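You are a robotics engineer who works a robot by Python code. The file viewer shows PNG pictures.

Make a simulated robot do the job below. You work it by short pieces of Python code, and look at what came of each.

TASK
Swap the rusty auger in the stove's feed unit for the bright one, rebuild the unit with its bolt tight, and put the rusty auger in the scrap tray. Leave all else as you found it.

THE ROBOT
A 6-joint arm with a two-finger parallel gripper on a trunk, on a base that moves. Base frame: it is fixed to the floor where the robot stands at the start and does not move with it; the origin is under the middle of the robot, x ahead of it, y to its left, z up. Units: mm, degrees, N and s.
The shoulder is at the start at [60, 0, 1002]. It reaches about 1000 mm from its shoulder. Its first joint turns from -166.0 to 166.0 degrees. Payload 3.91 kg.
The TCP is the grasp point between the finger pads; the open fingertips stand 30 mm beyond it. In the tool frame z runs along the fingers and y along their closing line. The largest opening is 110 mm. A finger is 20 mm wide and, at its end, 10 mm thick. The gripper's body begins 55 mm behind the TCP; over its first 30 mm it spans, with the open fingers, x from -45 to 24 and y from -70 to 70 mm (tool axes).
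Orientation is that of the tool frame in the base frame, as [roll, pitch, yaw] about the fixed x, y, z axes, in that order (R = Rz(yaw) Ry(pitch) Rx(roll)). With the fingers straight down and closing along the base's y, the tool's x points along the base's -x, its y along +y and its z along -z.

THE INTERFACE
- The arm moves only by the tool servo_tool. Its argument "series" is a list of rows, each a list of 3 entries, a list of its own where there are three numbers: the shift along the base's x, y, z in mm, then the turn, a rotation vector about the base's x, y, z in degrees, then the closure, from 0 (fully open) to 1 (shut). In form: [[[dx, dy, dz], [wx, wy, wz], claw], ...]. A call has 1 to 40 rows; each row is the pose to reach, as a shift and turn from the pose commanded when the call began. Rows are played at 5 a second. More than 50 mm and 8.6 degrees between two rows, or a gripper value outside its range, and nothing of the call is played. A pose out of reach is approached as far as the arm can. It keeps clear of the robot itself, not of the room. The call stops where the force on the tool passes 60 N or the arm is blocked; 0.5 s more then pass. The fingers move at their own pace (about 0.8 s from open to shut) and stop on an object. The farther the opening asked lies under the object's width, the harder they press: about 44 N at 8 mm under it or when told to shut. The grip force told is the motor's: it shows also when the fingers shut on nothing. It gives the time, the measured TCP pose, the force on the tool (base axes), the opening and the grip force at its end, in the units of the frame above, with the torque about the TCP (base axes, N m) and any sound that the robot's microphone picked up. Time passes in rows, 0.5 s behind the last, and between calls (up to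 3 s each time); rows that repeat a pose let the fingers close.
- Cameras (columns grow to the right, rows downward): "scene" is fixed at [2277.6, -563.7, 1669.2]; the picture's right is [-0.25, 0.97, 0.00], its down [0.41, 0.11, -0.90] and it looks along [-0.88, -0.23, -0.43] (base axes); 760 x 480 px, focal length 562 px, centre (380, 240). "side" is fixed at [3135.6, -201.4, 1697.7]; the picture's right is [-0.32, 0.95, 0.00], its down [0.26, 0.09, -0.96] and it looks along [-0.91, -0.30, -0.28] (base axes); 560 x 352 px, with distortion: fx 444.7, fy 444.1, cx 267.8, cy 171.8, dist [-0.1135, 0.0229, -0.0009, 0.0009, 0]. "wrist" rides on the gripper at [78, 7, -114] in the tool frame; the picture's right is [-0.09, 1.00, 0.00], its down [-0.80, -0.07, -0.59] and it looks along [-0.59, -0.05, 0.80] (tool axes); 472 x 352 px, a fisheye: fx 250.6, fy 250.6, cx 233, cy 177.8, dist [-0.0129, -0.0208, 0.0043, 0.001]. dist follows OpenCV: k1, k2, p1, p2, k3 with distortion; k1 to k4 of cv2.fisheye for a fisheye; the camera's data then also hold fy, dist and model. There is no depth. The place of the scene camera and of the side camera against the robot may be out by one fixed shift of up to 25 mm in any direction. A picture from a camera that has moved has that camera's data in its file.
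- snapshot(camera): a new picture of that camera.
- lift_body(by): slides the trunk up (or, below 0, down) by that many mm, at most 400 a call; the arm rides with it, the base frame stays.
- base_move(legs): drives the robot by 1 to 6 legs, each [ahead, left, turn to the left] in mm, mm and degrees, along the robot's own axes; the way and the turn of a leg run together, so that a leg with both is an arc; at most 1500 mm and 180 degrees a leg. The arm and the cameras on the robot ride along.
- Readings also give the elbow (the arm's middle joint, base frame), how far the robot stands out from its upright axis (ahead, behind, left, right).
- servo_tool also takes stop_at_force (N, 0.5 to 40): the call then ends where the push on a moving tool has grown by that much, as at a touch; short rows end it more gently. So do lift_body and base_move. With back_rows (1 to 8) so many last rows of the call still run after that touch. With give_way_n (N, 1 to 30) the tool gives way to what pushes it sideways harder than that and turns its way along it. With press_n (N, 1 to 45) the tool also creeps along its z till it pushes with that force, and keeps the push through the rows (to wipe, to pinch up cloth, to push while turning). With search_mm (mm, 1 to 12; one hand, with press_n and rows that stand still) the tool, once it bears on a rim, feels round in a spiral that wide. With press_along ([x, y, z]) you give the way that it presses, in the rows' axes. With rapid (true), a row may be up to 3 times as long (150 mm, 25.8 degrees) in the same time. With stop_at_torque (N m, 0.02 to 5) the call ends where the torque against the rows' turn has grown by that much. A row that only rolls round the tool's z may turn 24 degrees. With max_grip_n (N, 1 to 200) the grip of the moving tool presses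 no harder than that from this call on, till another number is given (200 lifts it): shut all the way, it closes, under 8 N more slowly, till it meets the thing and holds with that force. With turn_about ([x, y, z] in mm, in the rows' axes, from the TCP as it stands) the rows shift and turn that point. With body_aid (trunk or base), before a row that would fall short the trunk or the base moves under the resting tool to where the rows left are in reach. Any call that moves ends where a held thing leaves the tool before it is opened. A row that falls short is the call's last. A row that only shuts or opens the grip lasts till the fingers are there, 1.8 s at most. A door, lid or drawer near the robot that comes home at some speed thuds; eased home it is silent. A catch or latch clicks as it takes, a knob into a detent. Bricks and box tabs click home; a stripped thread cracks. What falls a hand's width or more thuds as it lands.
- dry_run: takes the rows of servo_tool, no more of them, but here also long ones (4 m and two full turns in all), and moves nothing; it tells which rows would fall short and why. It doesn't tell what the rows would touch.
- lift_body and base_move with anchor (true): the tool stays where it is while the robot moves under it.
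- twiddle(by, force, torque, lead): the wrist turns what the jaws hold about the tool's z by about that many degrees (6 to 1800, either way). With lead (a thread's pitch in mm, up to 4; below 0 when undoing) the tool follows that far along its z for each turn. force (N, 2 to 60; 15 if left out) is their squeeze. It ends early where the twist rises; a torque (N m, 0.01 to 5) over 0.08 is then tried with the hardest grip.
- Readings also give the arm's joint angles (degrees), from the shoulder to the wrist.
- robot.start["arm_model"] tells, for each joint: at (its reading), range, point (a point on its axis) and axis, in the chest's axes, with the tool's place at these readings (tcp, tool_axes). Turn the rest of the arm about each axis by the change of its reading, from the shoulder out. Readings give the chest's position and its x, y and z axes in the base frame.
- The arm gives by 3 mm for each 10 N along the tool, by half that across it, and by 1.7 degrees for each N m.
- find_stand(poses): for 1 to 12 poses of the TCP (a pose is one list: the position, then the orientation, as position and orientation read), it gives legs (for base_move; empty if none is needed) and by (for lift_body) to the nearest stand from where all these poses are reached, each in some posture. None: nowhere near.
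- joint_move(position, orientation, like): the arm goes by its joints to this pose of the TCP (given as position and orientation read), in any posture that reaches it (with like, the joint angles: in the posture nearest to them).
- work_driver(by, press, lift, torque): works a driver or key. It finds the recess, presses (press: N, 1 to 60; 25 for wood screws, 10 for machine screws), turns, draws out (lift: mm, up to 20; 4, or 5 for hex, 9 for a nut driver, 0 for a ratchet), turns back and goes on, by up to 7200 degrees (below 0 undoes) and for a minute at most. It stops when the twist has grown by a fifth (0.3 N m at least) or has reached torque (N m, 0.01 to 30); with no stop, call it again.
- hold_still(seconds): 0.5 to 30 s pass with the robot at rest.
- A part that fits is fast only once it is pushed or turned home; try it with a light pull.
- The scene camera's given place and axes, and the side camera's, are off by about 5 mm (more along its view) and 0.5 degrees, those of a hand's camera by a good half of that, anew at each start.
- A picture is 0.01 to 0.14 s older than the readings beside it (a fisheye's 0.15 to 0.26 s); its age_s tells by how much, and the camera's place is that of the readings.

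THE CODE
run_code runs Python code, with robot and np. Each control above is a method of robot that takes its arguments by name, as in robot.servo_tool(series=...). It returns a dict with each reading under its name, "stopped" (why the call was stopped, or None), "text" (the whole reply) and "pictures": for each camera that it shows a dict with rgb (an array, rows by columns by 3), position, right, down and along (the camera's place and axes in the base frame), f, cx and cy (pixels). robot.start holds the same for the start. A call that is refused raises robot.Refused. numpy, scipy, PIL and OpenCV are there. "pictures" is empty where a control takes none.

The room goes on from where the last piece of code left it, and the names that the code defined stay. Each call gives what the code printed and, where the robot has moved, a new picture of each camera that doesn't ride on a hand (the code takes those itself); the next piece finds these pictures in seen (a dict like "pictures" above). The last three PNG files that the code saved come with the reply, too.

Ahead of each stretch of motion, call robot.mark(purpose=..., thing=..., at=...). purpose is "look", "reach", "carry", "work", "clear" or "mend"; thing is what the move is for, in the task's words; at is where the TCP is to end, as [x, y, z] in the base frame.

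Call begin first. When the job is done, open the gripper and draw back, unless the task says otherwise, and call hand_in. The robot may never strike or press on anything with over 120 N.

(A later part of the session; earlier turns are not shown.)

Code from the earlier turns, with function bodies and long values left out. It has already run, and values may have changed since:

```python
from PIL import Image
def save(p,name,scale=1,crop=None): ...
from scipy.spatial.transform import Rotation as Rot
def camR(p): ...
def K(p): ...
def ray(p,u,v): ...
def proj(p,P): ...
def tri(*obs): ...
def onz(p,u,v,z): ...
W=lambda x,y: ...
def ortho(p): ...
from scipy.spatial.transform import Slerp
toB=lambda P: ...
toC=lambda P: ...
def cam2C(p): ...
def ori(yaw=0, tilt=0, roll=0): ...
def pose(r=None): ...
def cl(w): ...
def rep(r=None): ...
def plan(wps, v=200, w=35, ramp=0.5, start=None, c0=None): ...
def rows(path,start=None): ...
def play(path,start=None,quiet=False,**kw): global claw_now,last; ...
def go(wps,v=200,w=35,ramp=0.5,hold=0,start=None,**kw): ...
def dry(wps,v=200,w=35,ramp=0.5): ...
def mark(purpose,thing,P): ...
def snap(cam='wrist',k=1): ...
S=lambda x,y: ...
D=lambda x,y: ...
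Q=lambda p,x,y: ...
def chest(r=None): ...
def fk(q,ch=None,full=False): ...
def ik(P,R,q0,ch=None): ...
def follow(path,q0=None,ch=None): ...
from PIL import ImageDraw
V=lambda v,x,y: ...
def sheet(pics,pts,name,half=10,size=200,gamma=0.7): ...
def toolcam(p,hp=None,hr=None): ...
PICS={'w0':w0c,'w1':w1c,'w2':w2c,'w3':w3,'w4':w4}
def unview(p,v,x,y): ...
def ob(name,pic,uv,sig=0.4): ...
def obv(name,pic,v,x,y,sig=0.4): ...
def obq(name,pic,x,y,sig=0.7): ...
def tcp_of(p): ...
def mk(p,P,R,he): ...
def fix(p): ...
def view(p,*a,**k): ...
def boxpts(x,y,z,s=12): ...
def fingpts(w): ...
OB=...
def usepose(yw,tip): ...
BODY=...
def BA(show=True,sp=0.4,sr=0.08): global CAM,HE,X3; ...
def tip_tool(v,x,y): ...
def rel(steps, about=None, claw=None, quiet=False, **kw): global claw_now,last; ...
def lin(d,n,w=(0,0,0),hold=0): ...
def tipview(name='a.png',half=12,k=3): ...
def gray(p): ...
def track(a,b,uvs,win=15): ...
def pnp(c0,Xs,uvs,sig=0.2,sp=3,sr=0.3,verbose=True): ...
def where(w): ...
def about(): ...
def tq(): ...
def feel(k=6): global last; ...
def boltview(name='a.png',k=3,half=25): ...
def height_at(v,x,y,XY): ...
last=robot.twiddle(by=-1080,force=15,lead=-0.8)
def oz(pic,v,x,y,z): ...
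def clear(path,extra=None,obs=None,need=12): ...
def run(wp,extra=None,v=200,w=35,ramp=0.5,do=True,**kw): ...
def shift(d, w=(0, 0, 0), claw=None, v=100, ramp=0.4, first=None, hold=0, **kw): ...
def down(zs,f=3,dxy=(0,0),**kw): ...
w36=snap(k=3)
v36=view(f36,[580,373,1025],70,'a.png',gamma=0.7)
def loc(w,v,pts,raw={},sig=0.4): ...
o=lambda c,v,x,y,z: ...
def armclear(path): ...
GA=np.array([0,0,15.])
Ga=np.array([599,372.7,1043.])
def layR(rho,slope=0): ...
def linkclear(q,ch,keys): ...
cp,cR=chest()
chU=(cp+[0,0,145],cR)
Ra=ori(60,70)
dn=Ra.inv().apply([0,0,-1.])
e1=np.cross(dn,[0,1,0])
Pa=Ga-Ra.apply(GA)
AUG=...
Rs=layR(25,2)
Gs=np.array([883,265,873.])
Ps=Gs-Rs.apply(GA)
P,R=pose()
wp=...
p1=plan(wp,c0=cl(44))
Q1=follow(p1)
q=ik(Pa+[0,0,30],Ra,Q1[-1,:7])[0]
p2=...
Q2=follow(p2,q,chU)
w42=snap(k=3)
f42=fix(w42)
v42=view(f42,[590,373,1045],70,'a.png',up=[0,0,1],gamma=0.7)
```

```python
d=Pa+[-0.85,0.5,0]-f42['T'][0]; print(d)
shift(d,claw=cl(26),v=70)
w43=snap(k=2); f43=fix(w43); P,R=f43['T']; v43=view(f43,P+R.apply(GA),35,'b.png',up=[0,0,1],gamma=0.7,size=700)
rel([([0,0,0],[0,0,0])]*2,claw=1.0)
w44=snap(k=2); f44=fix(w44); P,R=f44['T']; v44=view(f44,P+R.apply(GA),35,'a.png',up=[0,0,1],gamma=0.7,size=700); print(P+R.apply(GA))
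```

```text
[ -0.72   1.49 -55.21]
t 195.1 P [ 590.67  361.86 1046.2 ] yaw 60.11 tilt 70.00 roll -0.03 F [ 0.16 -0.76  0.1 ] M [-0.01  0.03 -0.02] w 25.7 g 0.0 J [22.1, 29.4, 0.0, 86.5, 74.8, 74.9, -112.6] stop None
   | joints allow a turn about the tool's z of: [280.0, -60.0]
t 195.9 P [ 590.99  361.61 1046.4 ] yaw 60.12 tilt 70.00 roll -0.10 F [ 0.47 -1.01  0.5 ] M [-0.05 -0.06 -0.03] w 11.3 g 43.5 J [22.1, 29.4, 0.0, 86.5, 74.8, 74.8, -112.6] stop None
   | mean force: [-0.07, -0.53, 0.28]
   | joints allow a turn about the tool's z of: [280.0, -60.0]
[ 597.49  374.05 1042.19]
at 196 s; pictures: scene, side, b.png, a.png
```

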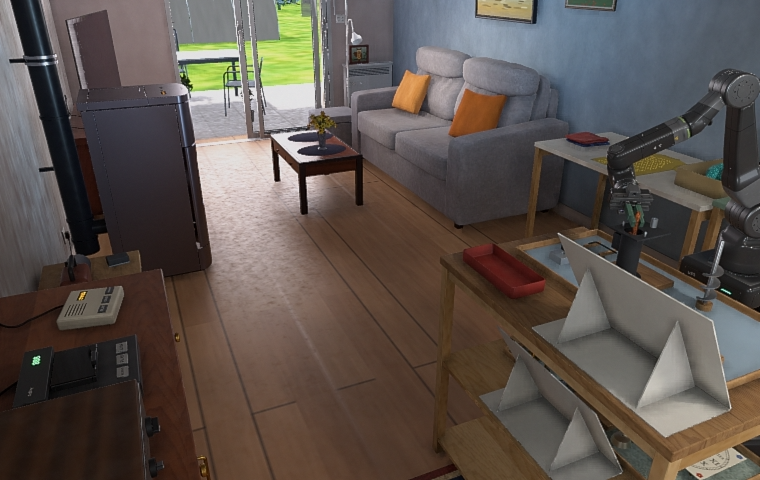

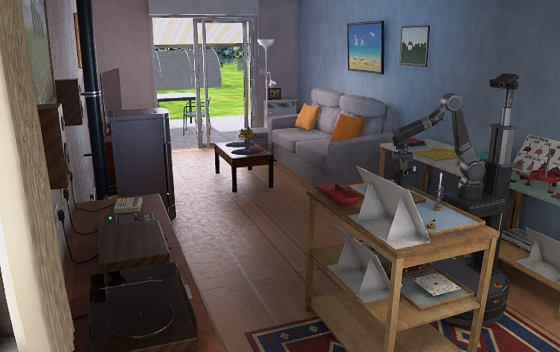

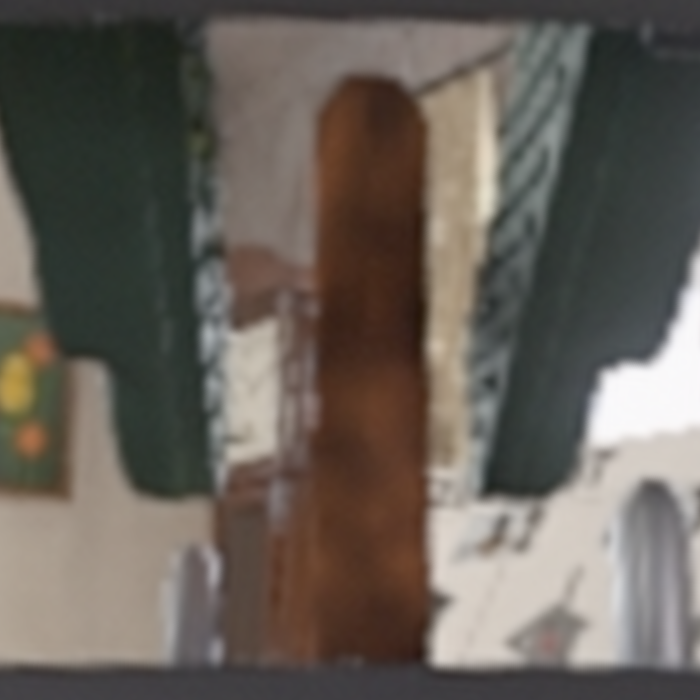

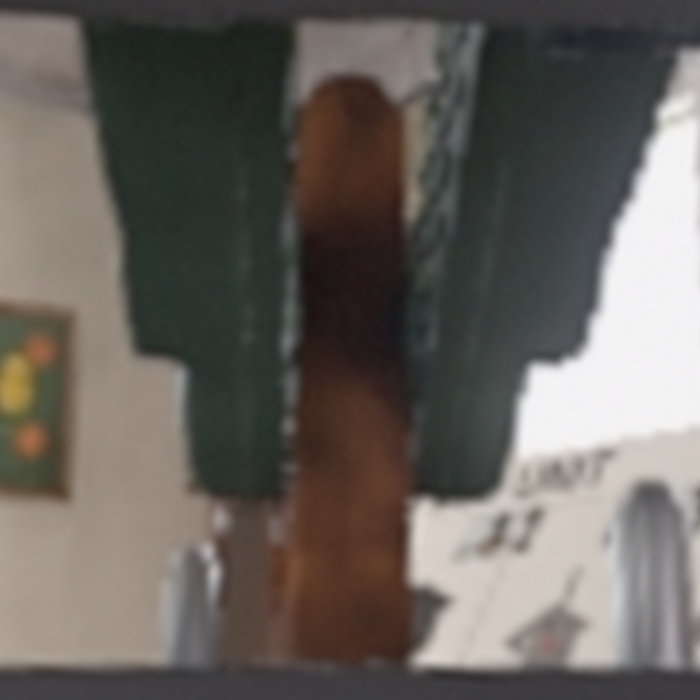

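```python
mark('carry','rusty auger to the scrap tray',Ps)
rel([([1.5*min(1,z/4),-0.9*min(1,z/4),z],[0,0,0]) for z in (1.5,4,8,13,18,23,28,33,38,42)],stop_at_force=12)
assert not last['stopped']
last=robot.lift_body(by=145,stop_at_force=8); rep()
s45=snap('scene',k=3); save(s45,'a.png',7,(590,110,700,260)); print(last['trunk travel left (down, up)'])
w45=snap(k=1); save(w45,'b.png',2)
```

```text
t 198.3 P [ 592.93  360.2  1088.1 ] yaw 60.19 tilt 70.10 roll 0.07 F [ 0.86 -0.04 -1.9 ] M [-0.02  0.02  0.01] w 11.3 g 43.9 J [21.9, 25.9, 0.0, 83.6, 73.2, 76.5, -106.2] stop None
   | joints allow a turn about the tool's z of: [270.0, -60.0]
t 207.8 P [ 593.5   363.32 1233.1 ] yaw 60.19 tilt 70.10 roll 0.07 F [-0.5   0.01 -2.  ] M [-0.04  0.    0.02] w 11.2 g 43.9 J [21.8, 25.9, 0.0, 83.5, 73.2, 76.4, -106.0] stop None
[-532.0, 8.0]
at 208 s; pictures: scene, side, a.png, b.png
```

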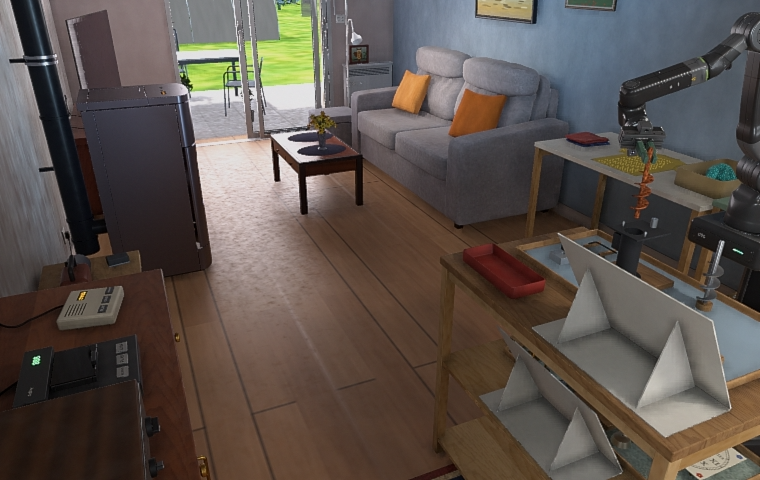

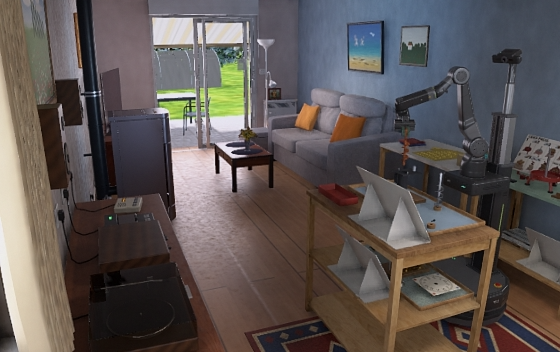

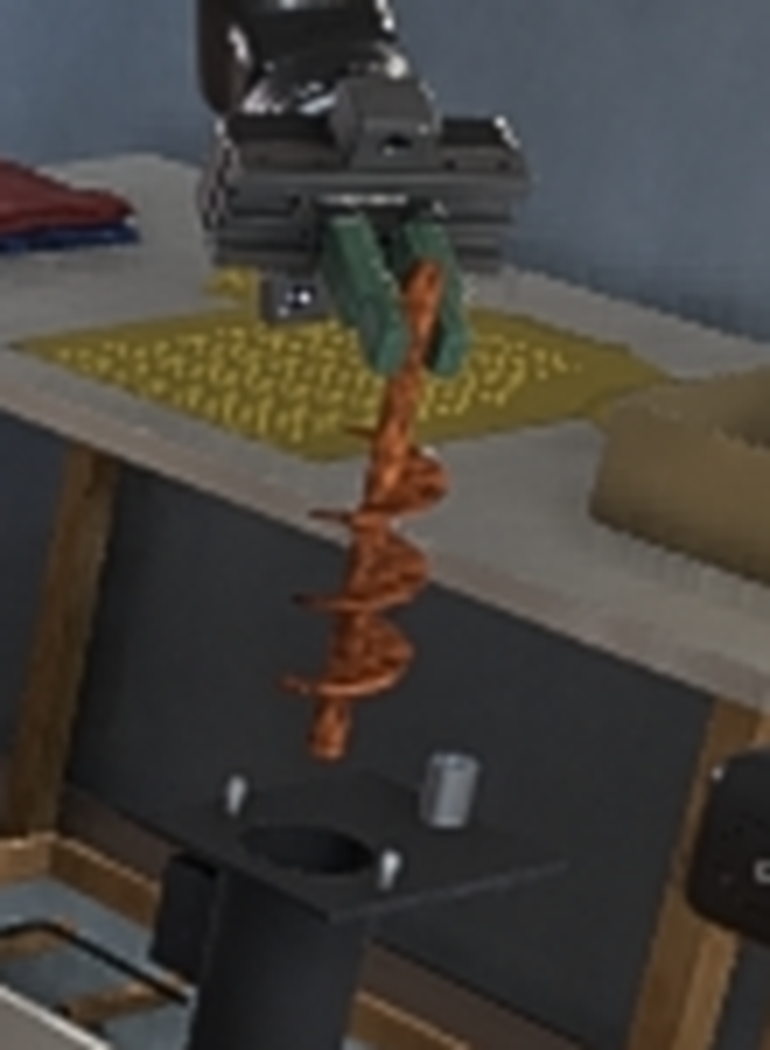

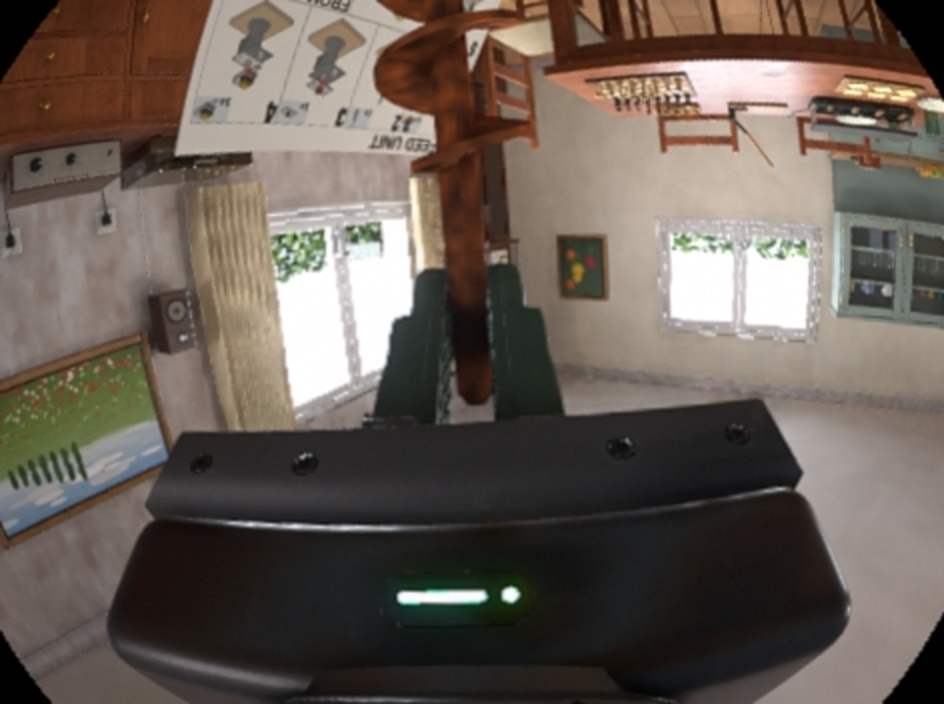

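```python
OB.pop('shaft')
Gs=np.array([883,267,873.]); Ps=Gs-Rs.apply(GA); P,R=pose()
wp=[([770,300,1200],Slerp([0,1],Rot.concatenate([R,Rs]))(0.5),1),(Ps+[0,0,130],Rs,1),(Ps+[0,0,55],Rs,1,120)]
path=run(wp,AUG,do=False); armclear(path); play(path)
w46=snap(k=2); f46=fix(w46); save(w46,'b.png',2.5); P,R=f46['T']; print(P+R.apply(GA),P+R.apply(GA+181*dn))
s46=snap('scene',k=2); save(s46,'a.png',5,(440,150,660,320))
```

```text
19 rows; clearance (body,fingers,held): {'flange': [(145, 17), (171, 4), (13, 2)], 'tube': [(145, 18), (192, 4), (35, 2)], 'scrap': [(81, 18), (29, 18), (22, 18)]}
J min [  -2.   26.    0.   45.  -28.   42. -106.    0.] max [ 21.  72.   0.  83.  73.  76. -66.   0.]
arm links: {'flange': 76, 'tube': 97, 'card': 19}
t 212.7 P [875.01 269.22 941.2 ] yaw 88.82 tilt -17.72 roll -25.11 F [-0.23  0.19 -3.  ] M [ 0.23 -0.    0.02] w 11.3 g 43.8 J [-1.2, 71.3, 0.0, 46.9, -29.1, 41.0, -65.2] stop None
   | joints allow a turn about the tool's z of: [230.0, -100.0]
[881.22 265.04 928.32] [880.59  84.16 921.69]
at 213 s; pictures: scene, side, b.png, a.png
```

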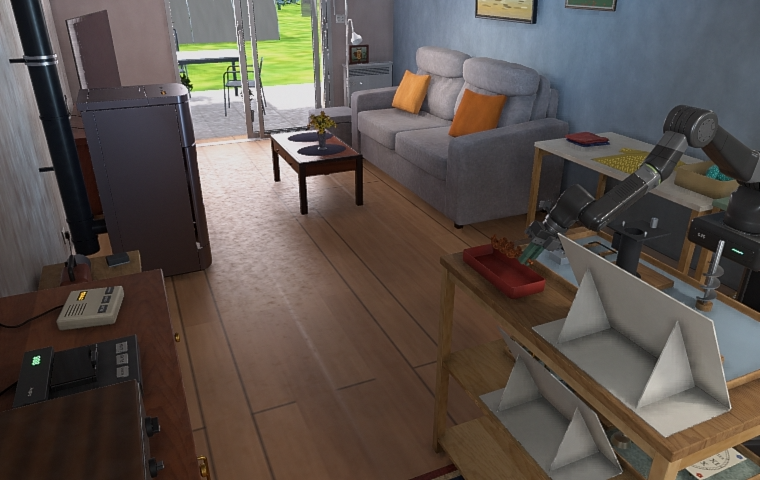

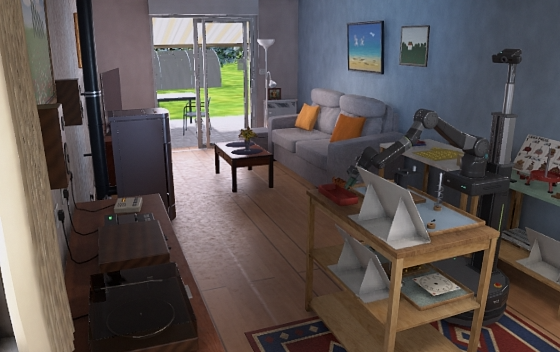

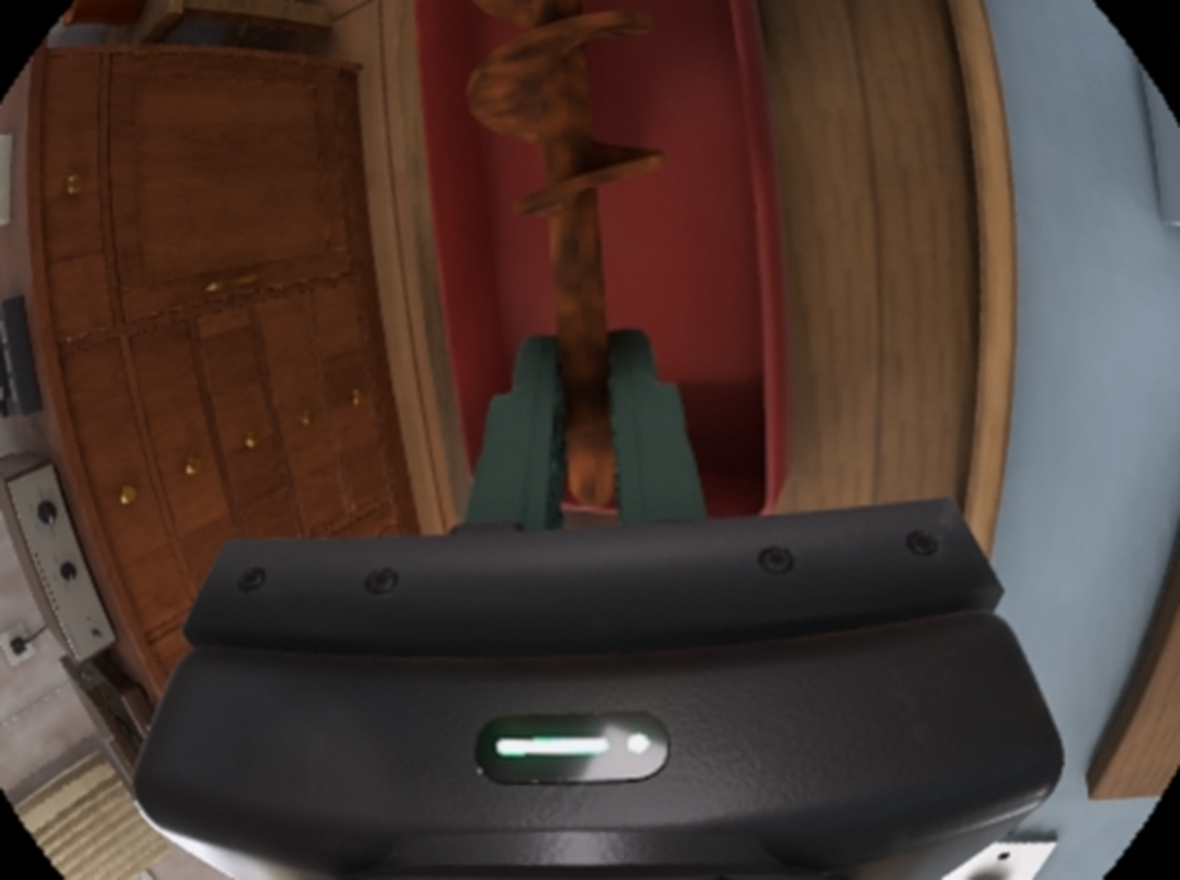

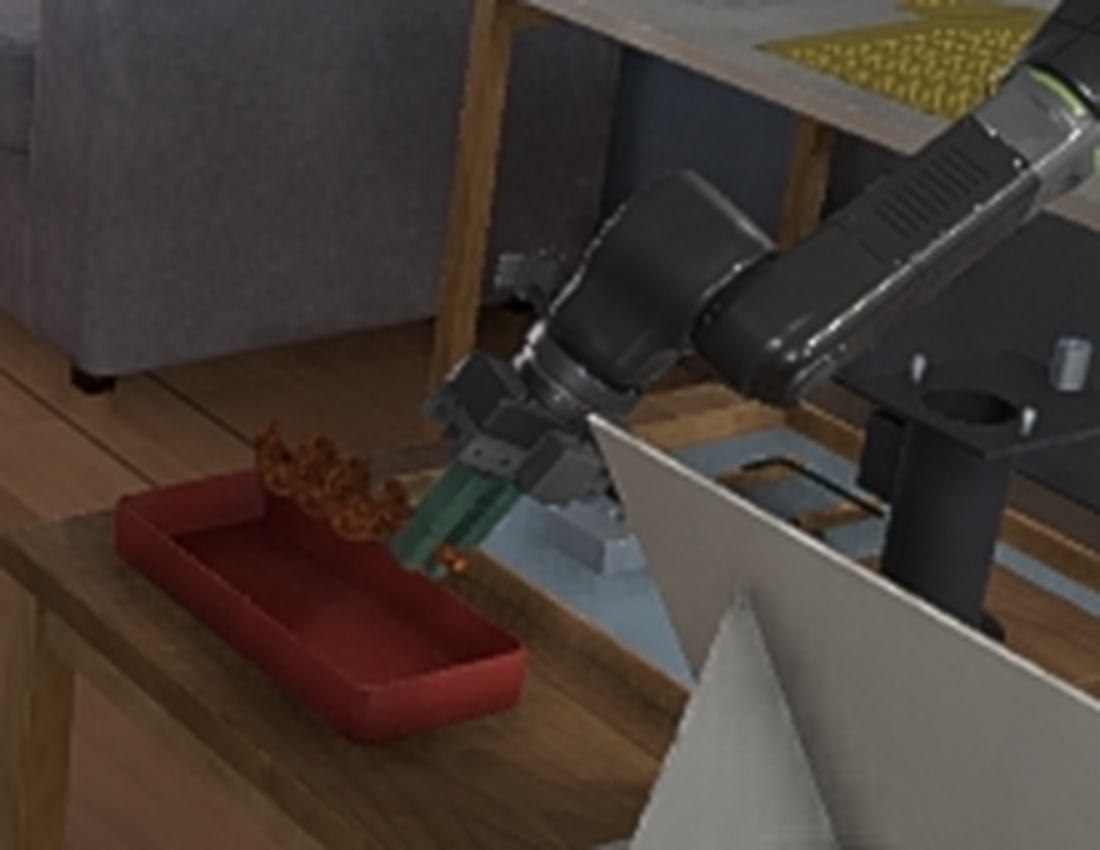

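```python
e=[onz(*Q(f46,*xy),875) for xy in ((775,300),(742,20),(720,515),(440,280),(418,20))]; print(e)
xm=(e[0][0]+e[3][0])/2; ye=e[2][1]; P,R=f46['T']; g=P+R.apply(GA)
d=np.array([xm-g[0],ye-49-g[1],-45]); print(d); assert np.abs(d[:2]).max()<14
shift(d,w=[-1.5,0,0],v=70)
down([3,6,8,10,11.5,13,14.5,16,17.5,19,20.5,22,23.5,25],2.5)
w47=snap(k=1); save(w47,'b.png',2); f47=fix(w47); P,R=f47['T']; print(P+R.apply(GA),P+R.apply(GA+181*dn))
s47=snap('scene',k=2); save(s47,'a.png',5,(440,150,660,320))
```

```text
[array([844.28, 249.04, 875.  ]), array([845.33, 162.4 , 875.  ]), array([864.05, 319.66, 875.  ]), array([966.37, 235.38, 875.  ]), array([964.89, 129.29, 875.  ])]
[ 24.1    5.62 -45.  ]
Traceback (most recent call last):
  File "code62", line 4, in <module>
    d=np.array([xm-g[0],ye-49-g[1],-45]); print(d); assert np.abs(d[:2]).max()<14
                                                           ^^^^^^^^^^^^^^^^^^^^^^
AssertionError
at 213 s; pictures: none, as the robot has not moved
```

```python
print([onz(*Q(CAM['w2'],*xy),875) for xy in ((421,455),(666,438))])
d=np.array([20,2,-45.]); P,R=pose()
path=plan([(P+d-[0,0,18],R,1)]); armclear(path); print(robot.dry_run(series=rows(path))['text'])
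shift(d,w=[-1.5,0,0],v=70)
down([3,6,8,10,11.5,13,14.5,16,17.5,19,20.5,22,23.5,25],2.5)
w47=snap(k=1); save(w47,'b.png',2); f47=fix(w47); P,R=f47['T']; print(P+R.apply(GA),P+R.apply(GA+181*dn))
s47=snap('scene',k=2); save(s47,'a.png',5,(440,150,660,320))
```

```text
[array([840.53,  57.14, 875.  ]), array([841.92, 320.8 , 875.  ])]
arm links: {'flange': 32, 'tube': 52, 'bolt': 68, 'card': 18}
every row is in reach
t 214.2 P [896.06 271.26 897.6 ] yaw 89.52 tilt -19.36 roll -24.90 F [ 0.83 -0.4  -2.3 ] M [0.23 0.01 0.04] w 11.3 g 44.3 J [-1.5, 78.1, 0.0, 40.0, -31.2, 41.7, -63.9] stop None
   | joints allow a turn about the tool's z of: [230.0, -100.0]
t 216.9 P [895.8  270.45 880.8 ] yaw 89.77 tilt -19.83 roll -25.03 F [-0.95  0.25 -1.5 ] M [0.09 0.03 0.  ] w 11.2 g 43.9 J [-1.6, 79.7, 0.0, 39.7, -32.5, 40.7, -62.6] stop stopped in row 11: the force on the tool changed by as much as was asked; the commanded pose now lies on the row's line, as far along as the tool got
   | joints allow a turn about the tool's z of: [230.0, -110.0]
   | stopped in row 11: the force on the tool changed by as much as was asked; the commanded pose now lies on the row's line, as far along as the tool got
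[901.46 266.24 867.9 ] [900.93  85.24 867.34]
at 217 s; pictures: scene, side, b.png, a.png
```

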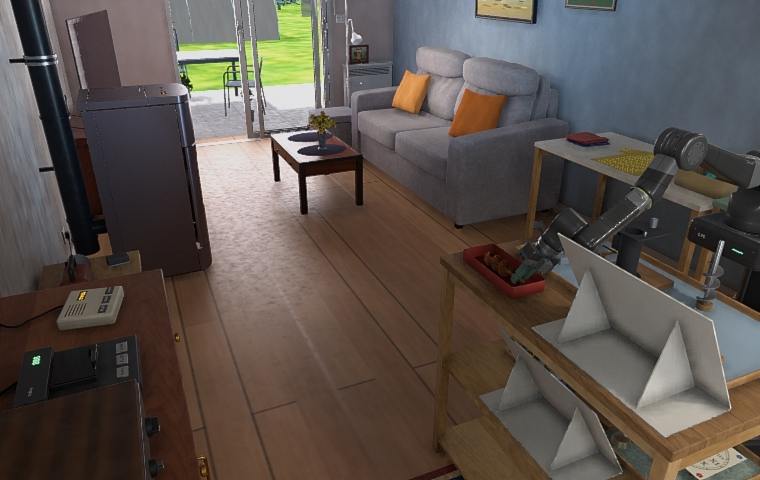

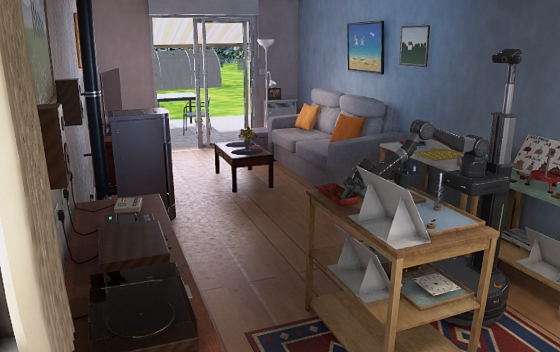

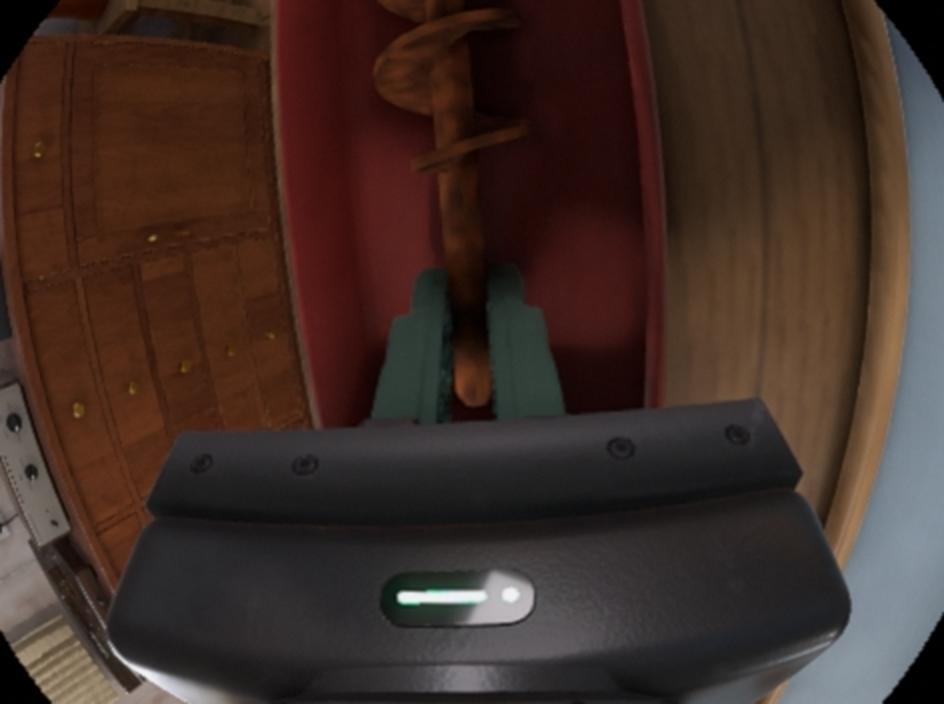

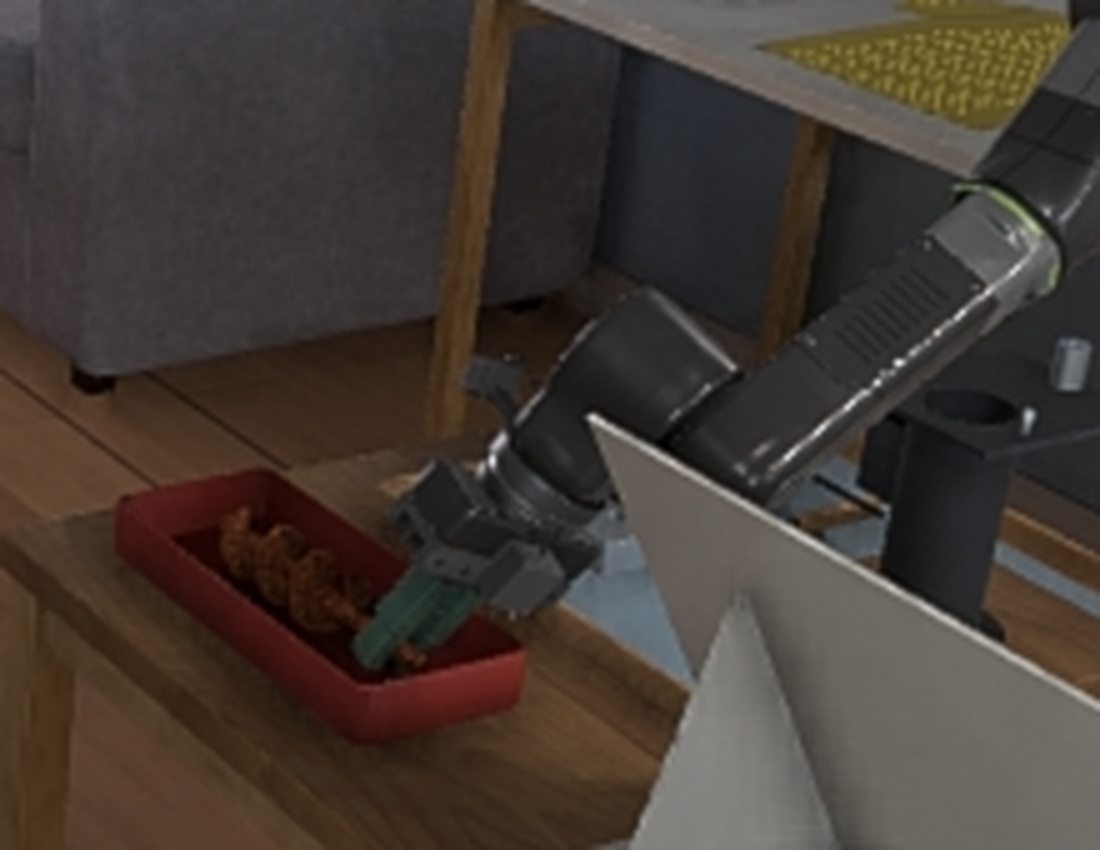

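```python
P,R=pose(); bz=-R.apply([0,0,1])
mark('clear','rusty auger',P+60*bz)
rel([([0,0,0],[0,0,0])],claw=cl(16))
OB['scrap']=((840,968),(55,323),(840,893))
Pn=np.array([511.5,572,1048.]); Rn=ori(0)
mark('reach','bright auger',Pn)
wp=[(P+60*bz,R,cl(24),120),([730,370,1130],Slerp([0,1],Rot.concatenate([R,Rn]))(0.5),cl(34)),(Pn+[10,-10,95],Rn,cl(34)),(Pn+[0,0,55],Rn,cl(34),100)]
path=run(wp,do=False); armclear(path); play(path)
w48=snap(k=3); f48=fix(w48); save(w48,'b.png',2.5); v48=view(f48,[511,572,990],50,'a.png',gamma=0.8)
s48=snap('scene',k=2); save(s48,'c.png',4,(440,150,760,340))
```

```text
t 217.8 P [894.78 270.62 880.2 ] yaw 89.59 tilt -19.39 roll -25.09 F [-0.47  0.37  0.1 ] M [ 0.   -0.01  0.  ] w 16.2 g 0.1 J [-1.4, 79.7, 0.0, 39.7, -32.0, 40.6, -63.0] stop None
   | mean force: [0.47, 0.25, -0.1]
   | joints allow a turn about the tool's z of: [230.0, -110.0]
21 rows; clearance (body,fingers,held): {'auger': [(98, 20), (13, 20)], 'table': [(53, 0), (3, 0)], 'scrap': [(14, 0), (0, 0)]}
J min [-33.  27.   0.  40. -33.  40. -63.   0.] max [-2. 79.  0. 89.  0. 70. 33.  0.]
arm links: {'flange': 33, 'tube': 54, 'bolt': 71, 'card': 4}
t 223.1 P [ 511.54  572.9  1101.3 ] yaw 0.20 tilt -0.10 roll -0.30 F [-0.39  0.31 -0.5 ] M [ 0.02 -0.    0.02] w 33.1 g 0.0 J [-33.0, 29.1, 0.0, 89.3, -0.2, 61.9, 32.8] stop None
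   | joints allow a turn about the tool's z of: [140.0, -200.0]
at 223 s; pictures: scene, side, b.png, a.png, c.png
```

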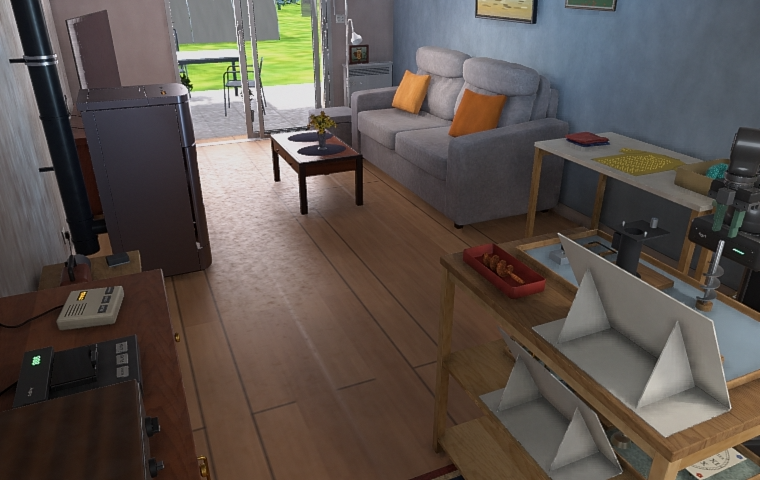

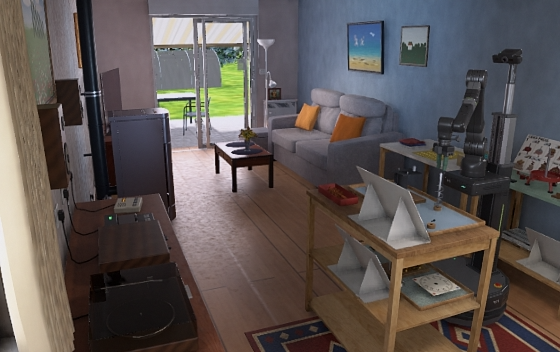

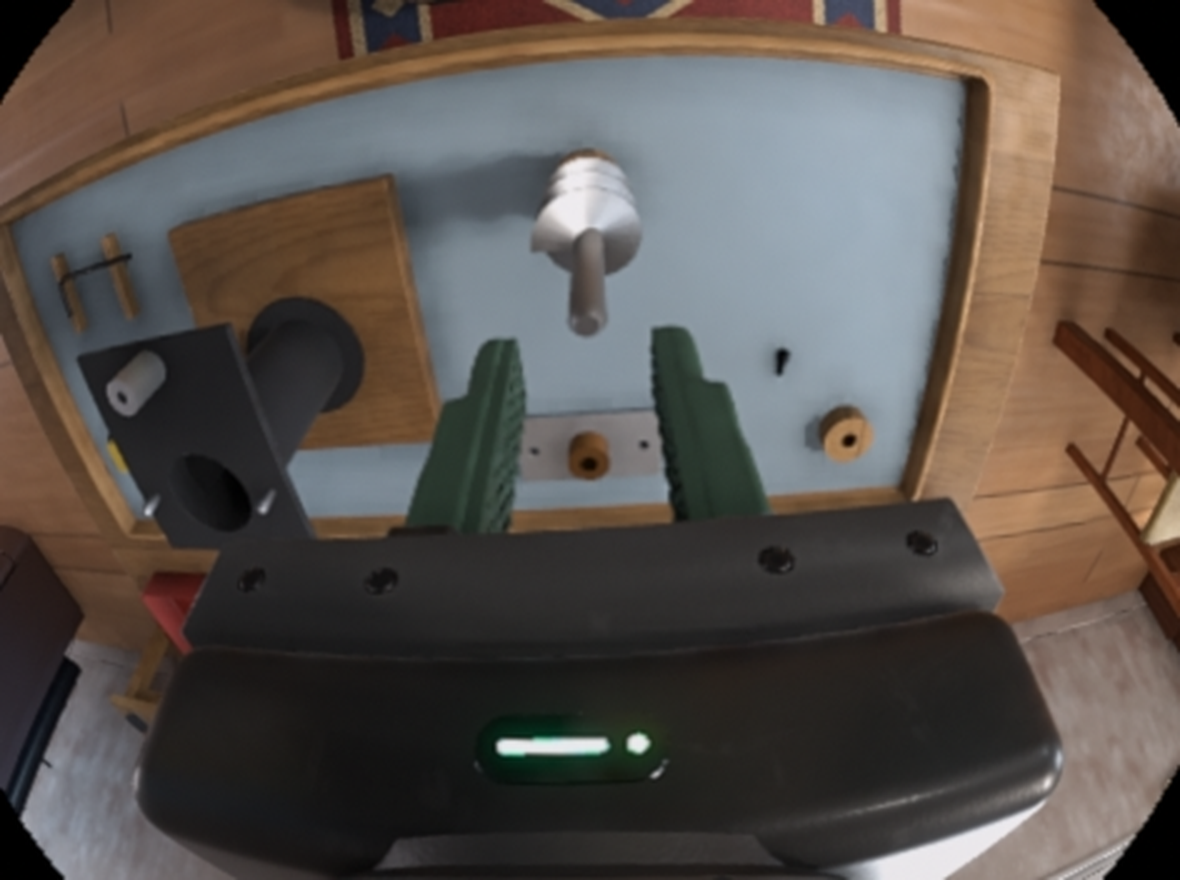

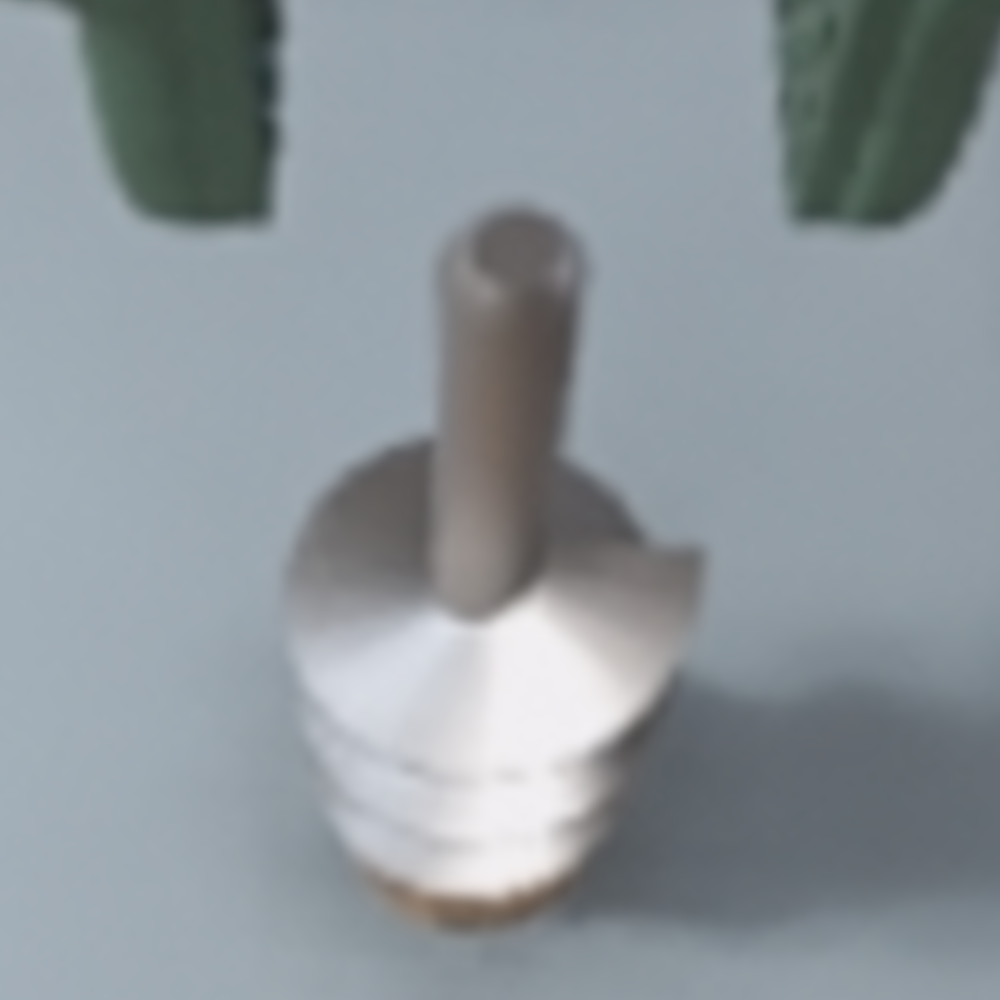

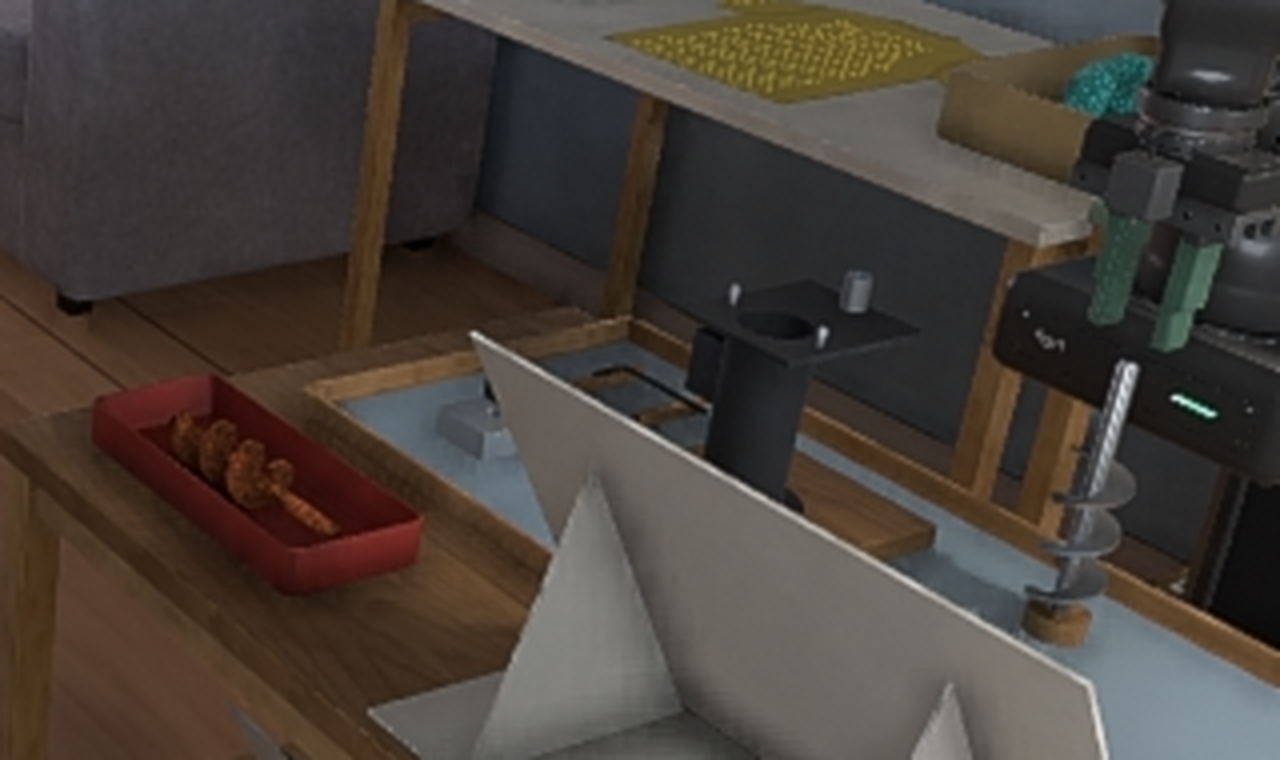

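```python
PICS['w48']=w48; PICS['w36']=w36
obv('atop','w48',v48,521,243,0.3)
for nm,xy in (('f1',(229,324)),('f2',(80,356)),('b1',(388,175)),('ring',(849,440)),('post',(122,398))): obq(nm,'w48',*xy)
for nm,xy in (('f1',(735,27)),('f2',(402,57)),('ring',(1080,333)),('atop',(1159,105))): obq(nm,'w36',*xy)
obv('plL','w36',v36,143,576); obv('plR','w36',v36,854,582); obv('post','w36',v36,506,894,0.25)
BA(show=False,sp=0.8,sr=0.2)
for k in ('atop','post','ring','f1','f2'): print(k,X3[k])
c=CAM['w48']; print(c['T'][0],X3['atop']-c['T'][0])
print('ring near bottom',o(c,v48,467,931,846),'shaft at flight',o(c,v48,487,560,975))
im=Image.new('RGB',(1200,1200))
for i,k in enumerate(('w2','w3','w29','w36')):
    v=view(CAM[k],[511,570,965],85,None,600,up=[0,0,1]); a=Image.fromarray(v['rgb']); dr=ImageDraw.Draw(a); t=X3['atop']
    dr.line(proj(v,[t,[t[0],t[1],846]]).ravel().tolist(),fill=(255,0,0))
    an=np.radians(np.arange(0,361,10)); dr.line(proj(v,np.c_[t[0]+20*np.cos(an),t[1]+20*np.sin(an),846+0*an]).ravel().tolist(),fill=(255,0,0))
    im.paste(a,(i%2*600,i//2*600))
im.save('a.png')
```

```text
he [ 0.84 -0.99 -0.7   0.09  0.06 -0.2  -0.04 -0.77] base [-0.71  0.08  0.52  0.03 -0.06 -0.09] cost 67.6
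atop [ 511.37  571.88 1049.91]
post [ 525.69  372.99 1035.6 ]
ring [701.77 754.13 859.7 ]
f1 [ 512.81  424.78 1008.61]
f2 [ 512.33  321.65 1009.37]
[ 511.59  572.57 1101.85] [ -0.22  -0.69 -51.94]
ring near bottom [491.26 572.23 846.  ] shaft at flight [509.97 572.51 975.  ]
at 223 s; pictures: a.png
```

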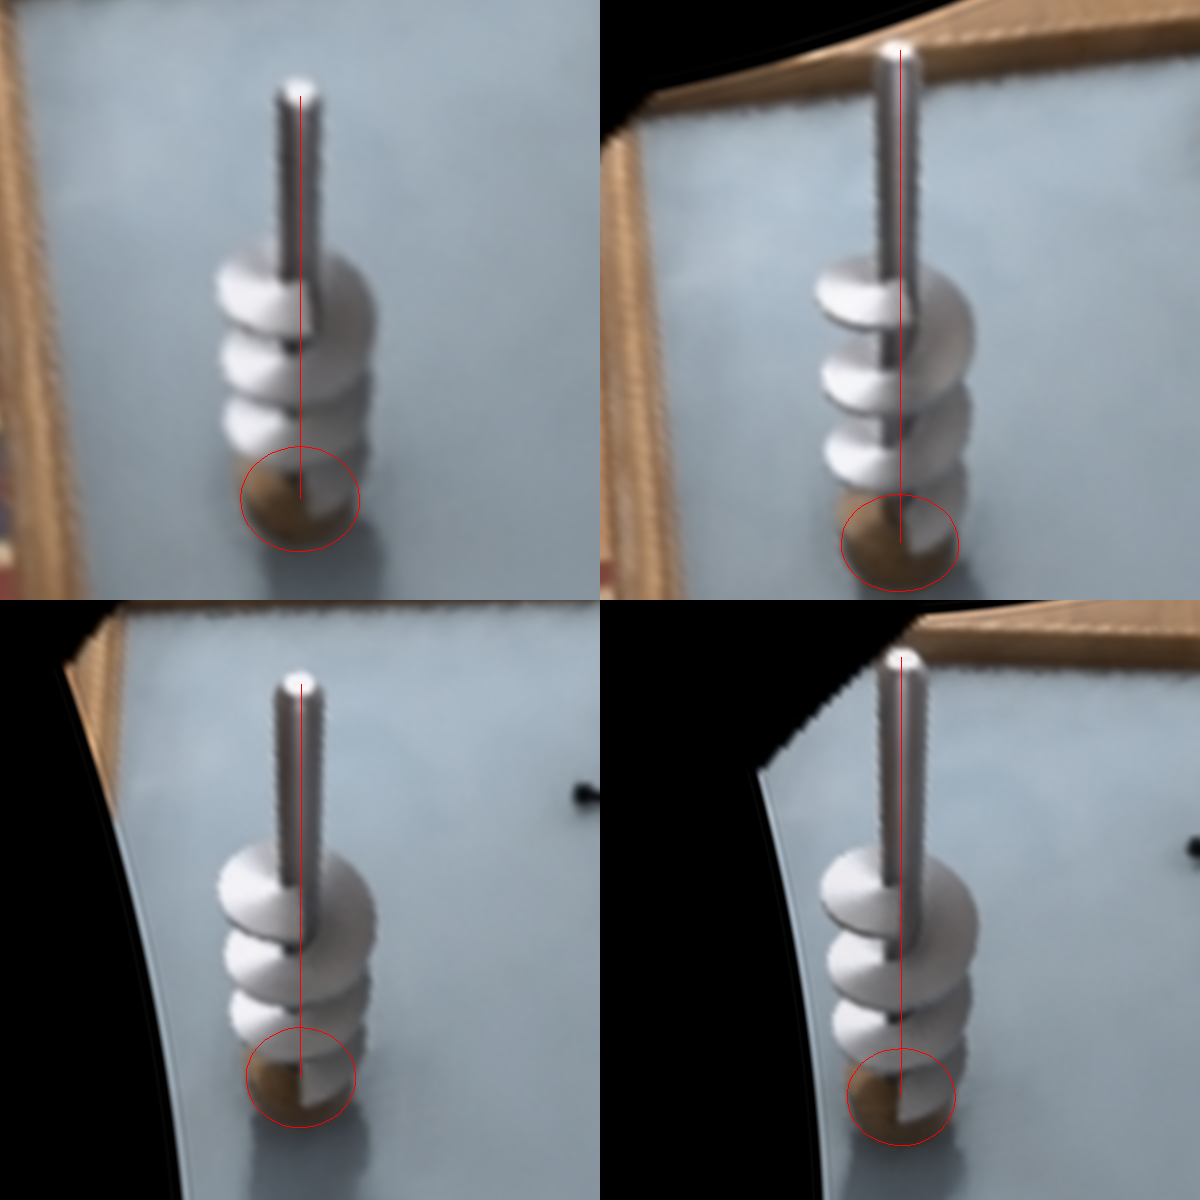

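```python
wcor=(ori(0)*c['T'][1].inv()).as_rotvec(degrees=True); print(wcor)
shift([-0.4,-0.5,-62],w=wcor,claw=cl(24),v=80)
w49=snap(k=2); f49=fix(w49); P,R=f49['T']; view(f49,P+R.apply([0,0,20]),35,'b.png',size=600); print(P)
rel([([0,0,0],[0,0,0])]*2,claw=1.0)
w50=snap(k=3); f50=fix(w50)
AXC=np.array([599.1,372.8]); mark('carry','bright auger into the feed unit',[*AXC,1060])
rel([([0,0,z],[0,0,0]) for z in (1.5,4,8,13,18,23)],stop_at_force=10)
assert not last['stopped']
w51=snap(k=3); f51=fix(w51); P,R=f51['T']; v51=view(f51,P+R.apply([0,0,80]),55,'a.png'); print(proj(v51,[P+R.apply([0,0,z]) for z in (-10,65,194)]))
```

```text
[ 0.48 -0.05 -0.43]
t 224.6 P [ 512.41  571.57 1041.7 ] yaw -0.10 tilt -0.00 roll 0.40 F [ 0.05 -0.42  0.6 ] M [-0.04 -0.02  0.02] w 24.5 g 0.0 J [-32.7, 34.2, 0.0, 93.0, 0.3, 52.6, 32.5] stop None
   | joints allow a turn about the tool's z of: [140.0, -200.0]
[ 512.05  571.49 1041.64]
t 225.6 P [ 513.2   571.45 1042.  ] yaw -0.10 tilt -0.10 roll 0.20 F [-0.38  0.17  2.2 ] M [0.02 0.06 0.01] w 11.4 g 44.4 J [-32.7, 34.2, 0.0, 92.8, 0.5, 52.8, 32.3] stop None
   | mean force: [-0.2, 0.34, 0.57]
   | joints allow a turn about the tool's z of: [140.0, -200.0]
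t 227.3 P [ 512.33  571.64 1063.  ] yaw -0.10 tilt 0.00 roll 0.30 F [-0.06 -0.72 -2.5 ] M [-0.02 -0.04  0.01] w 11.4 g 43.8 J [-32.6, 32.2, 0.0, 91.7, 0.3, 55.9, 32.4] stop None
   | joints allow a turn about the tool's z of: [140.0, -200.0]
[[539.55 -12.91]
 [504.26 444.75]
 [479.87 761.08]]
at 227 s; pictures: scene, side, b.png, a.png
```

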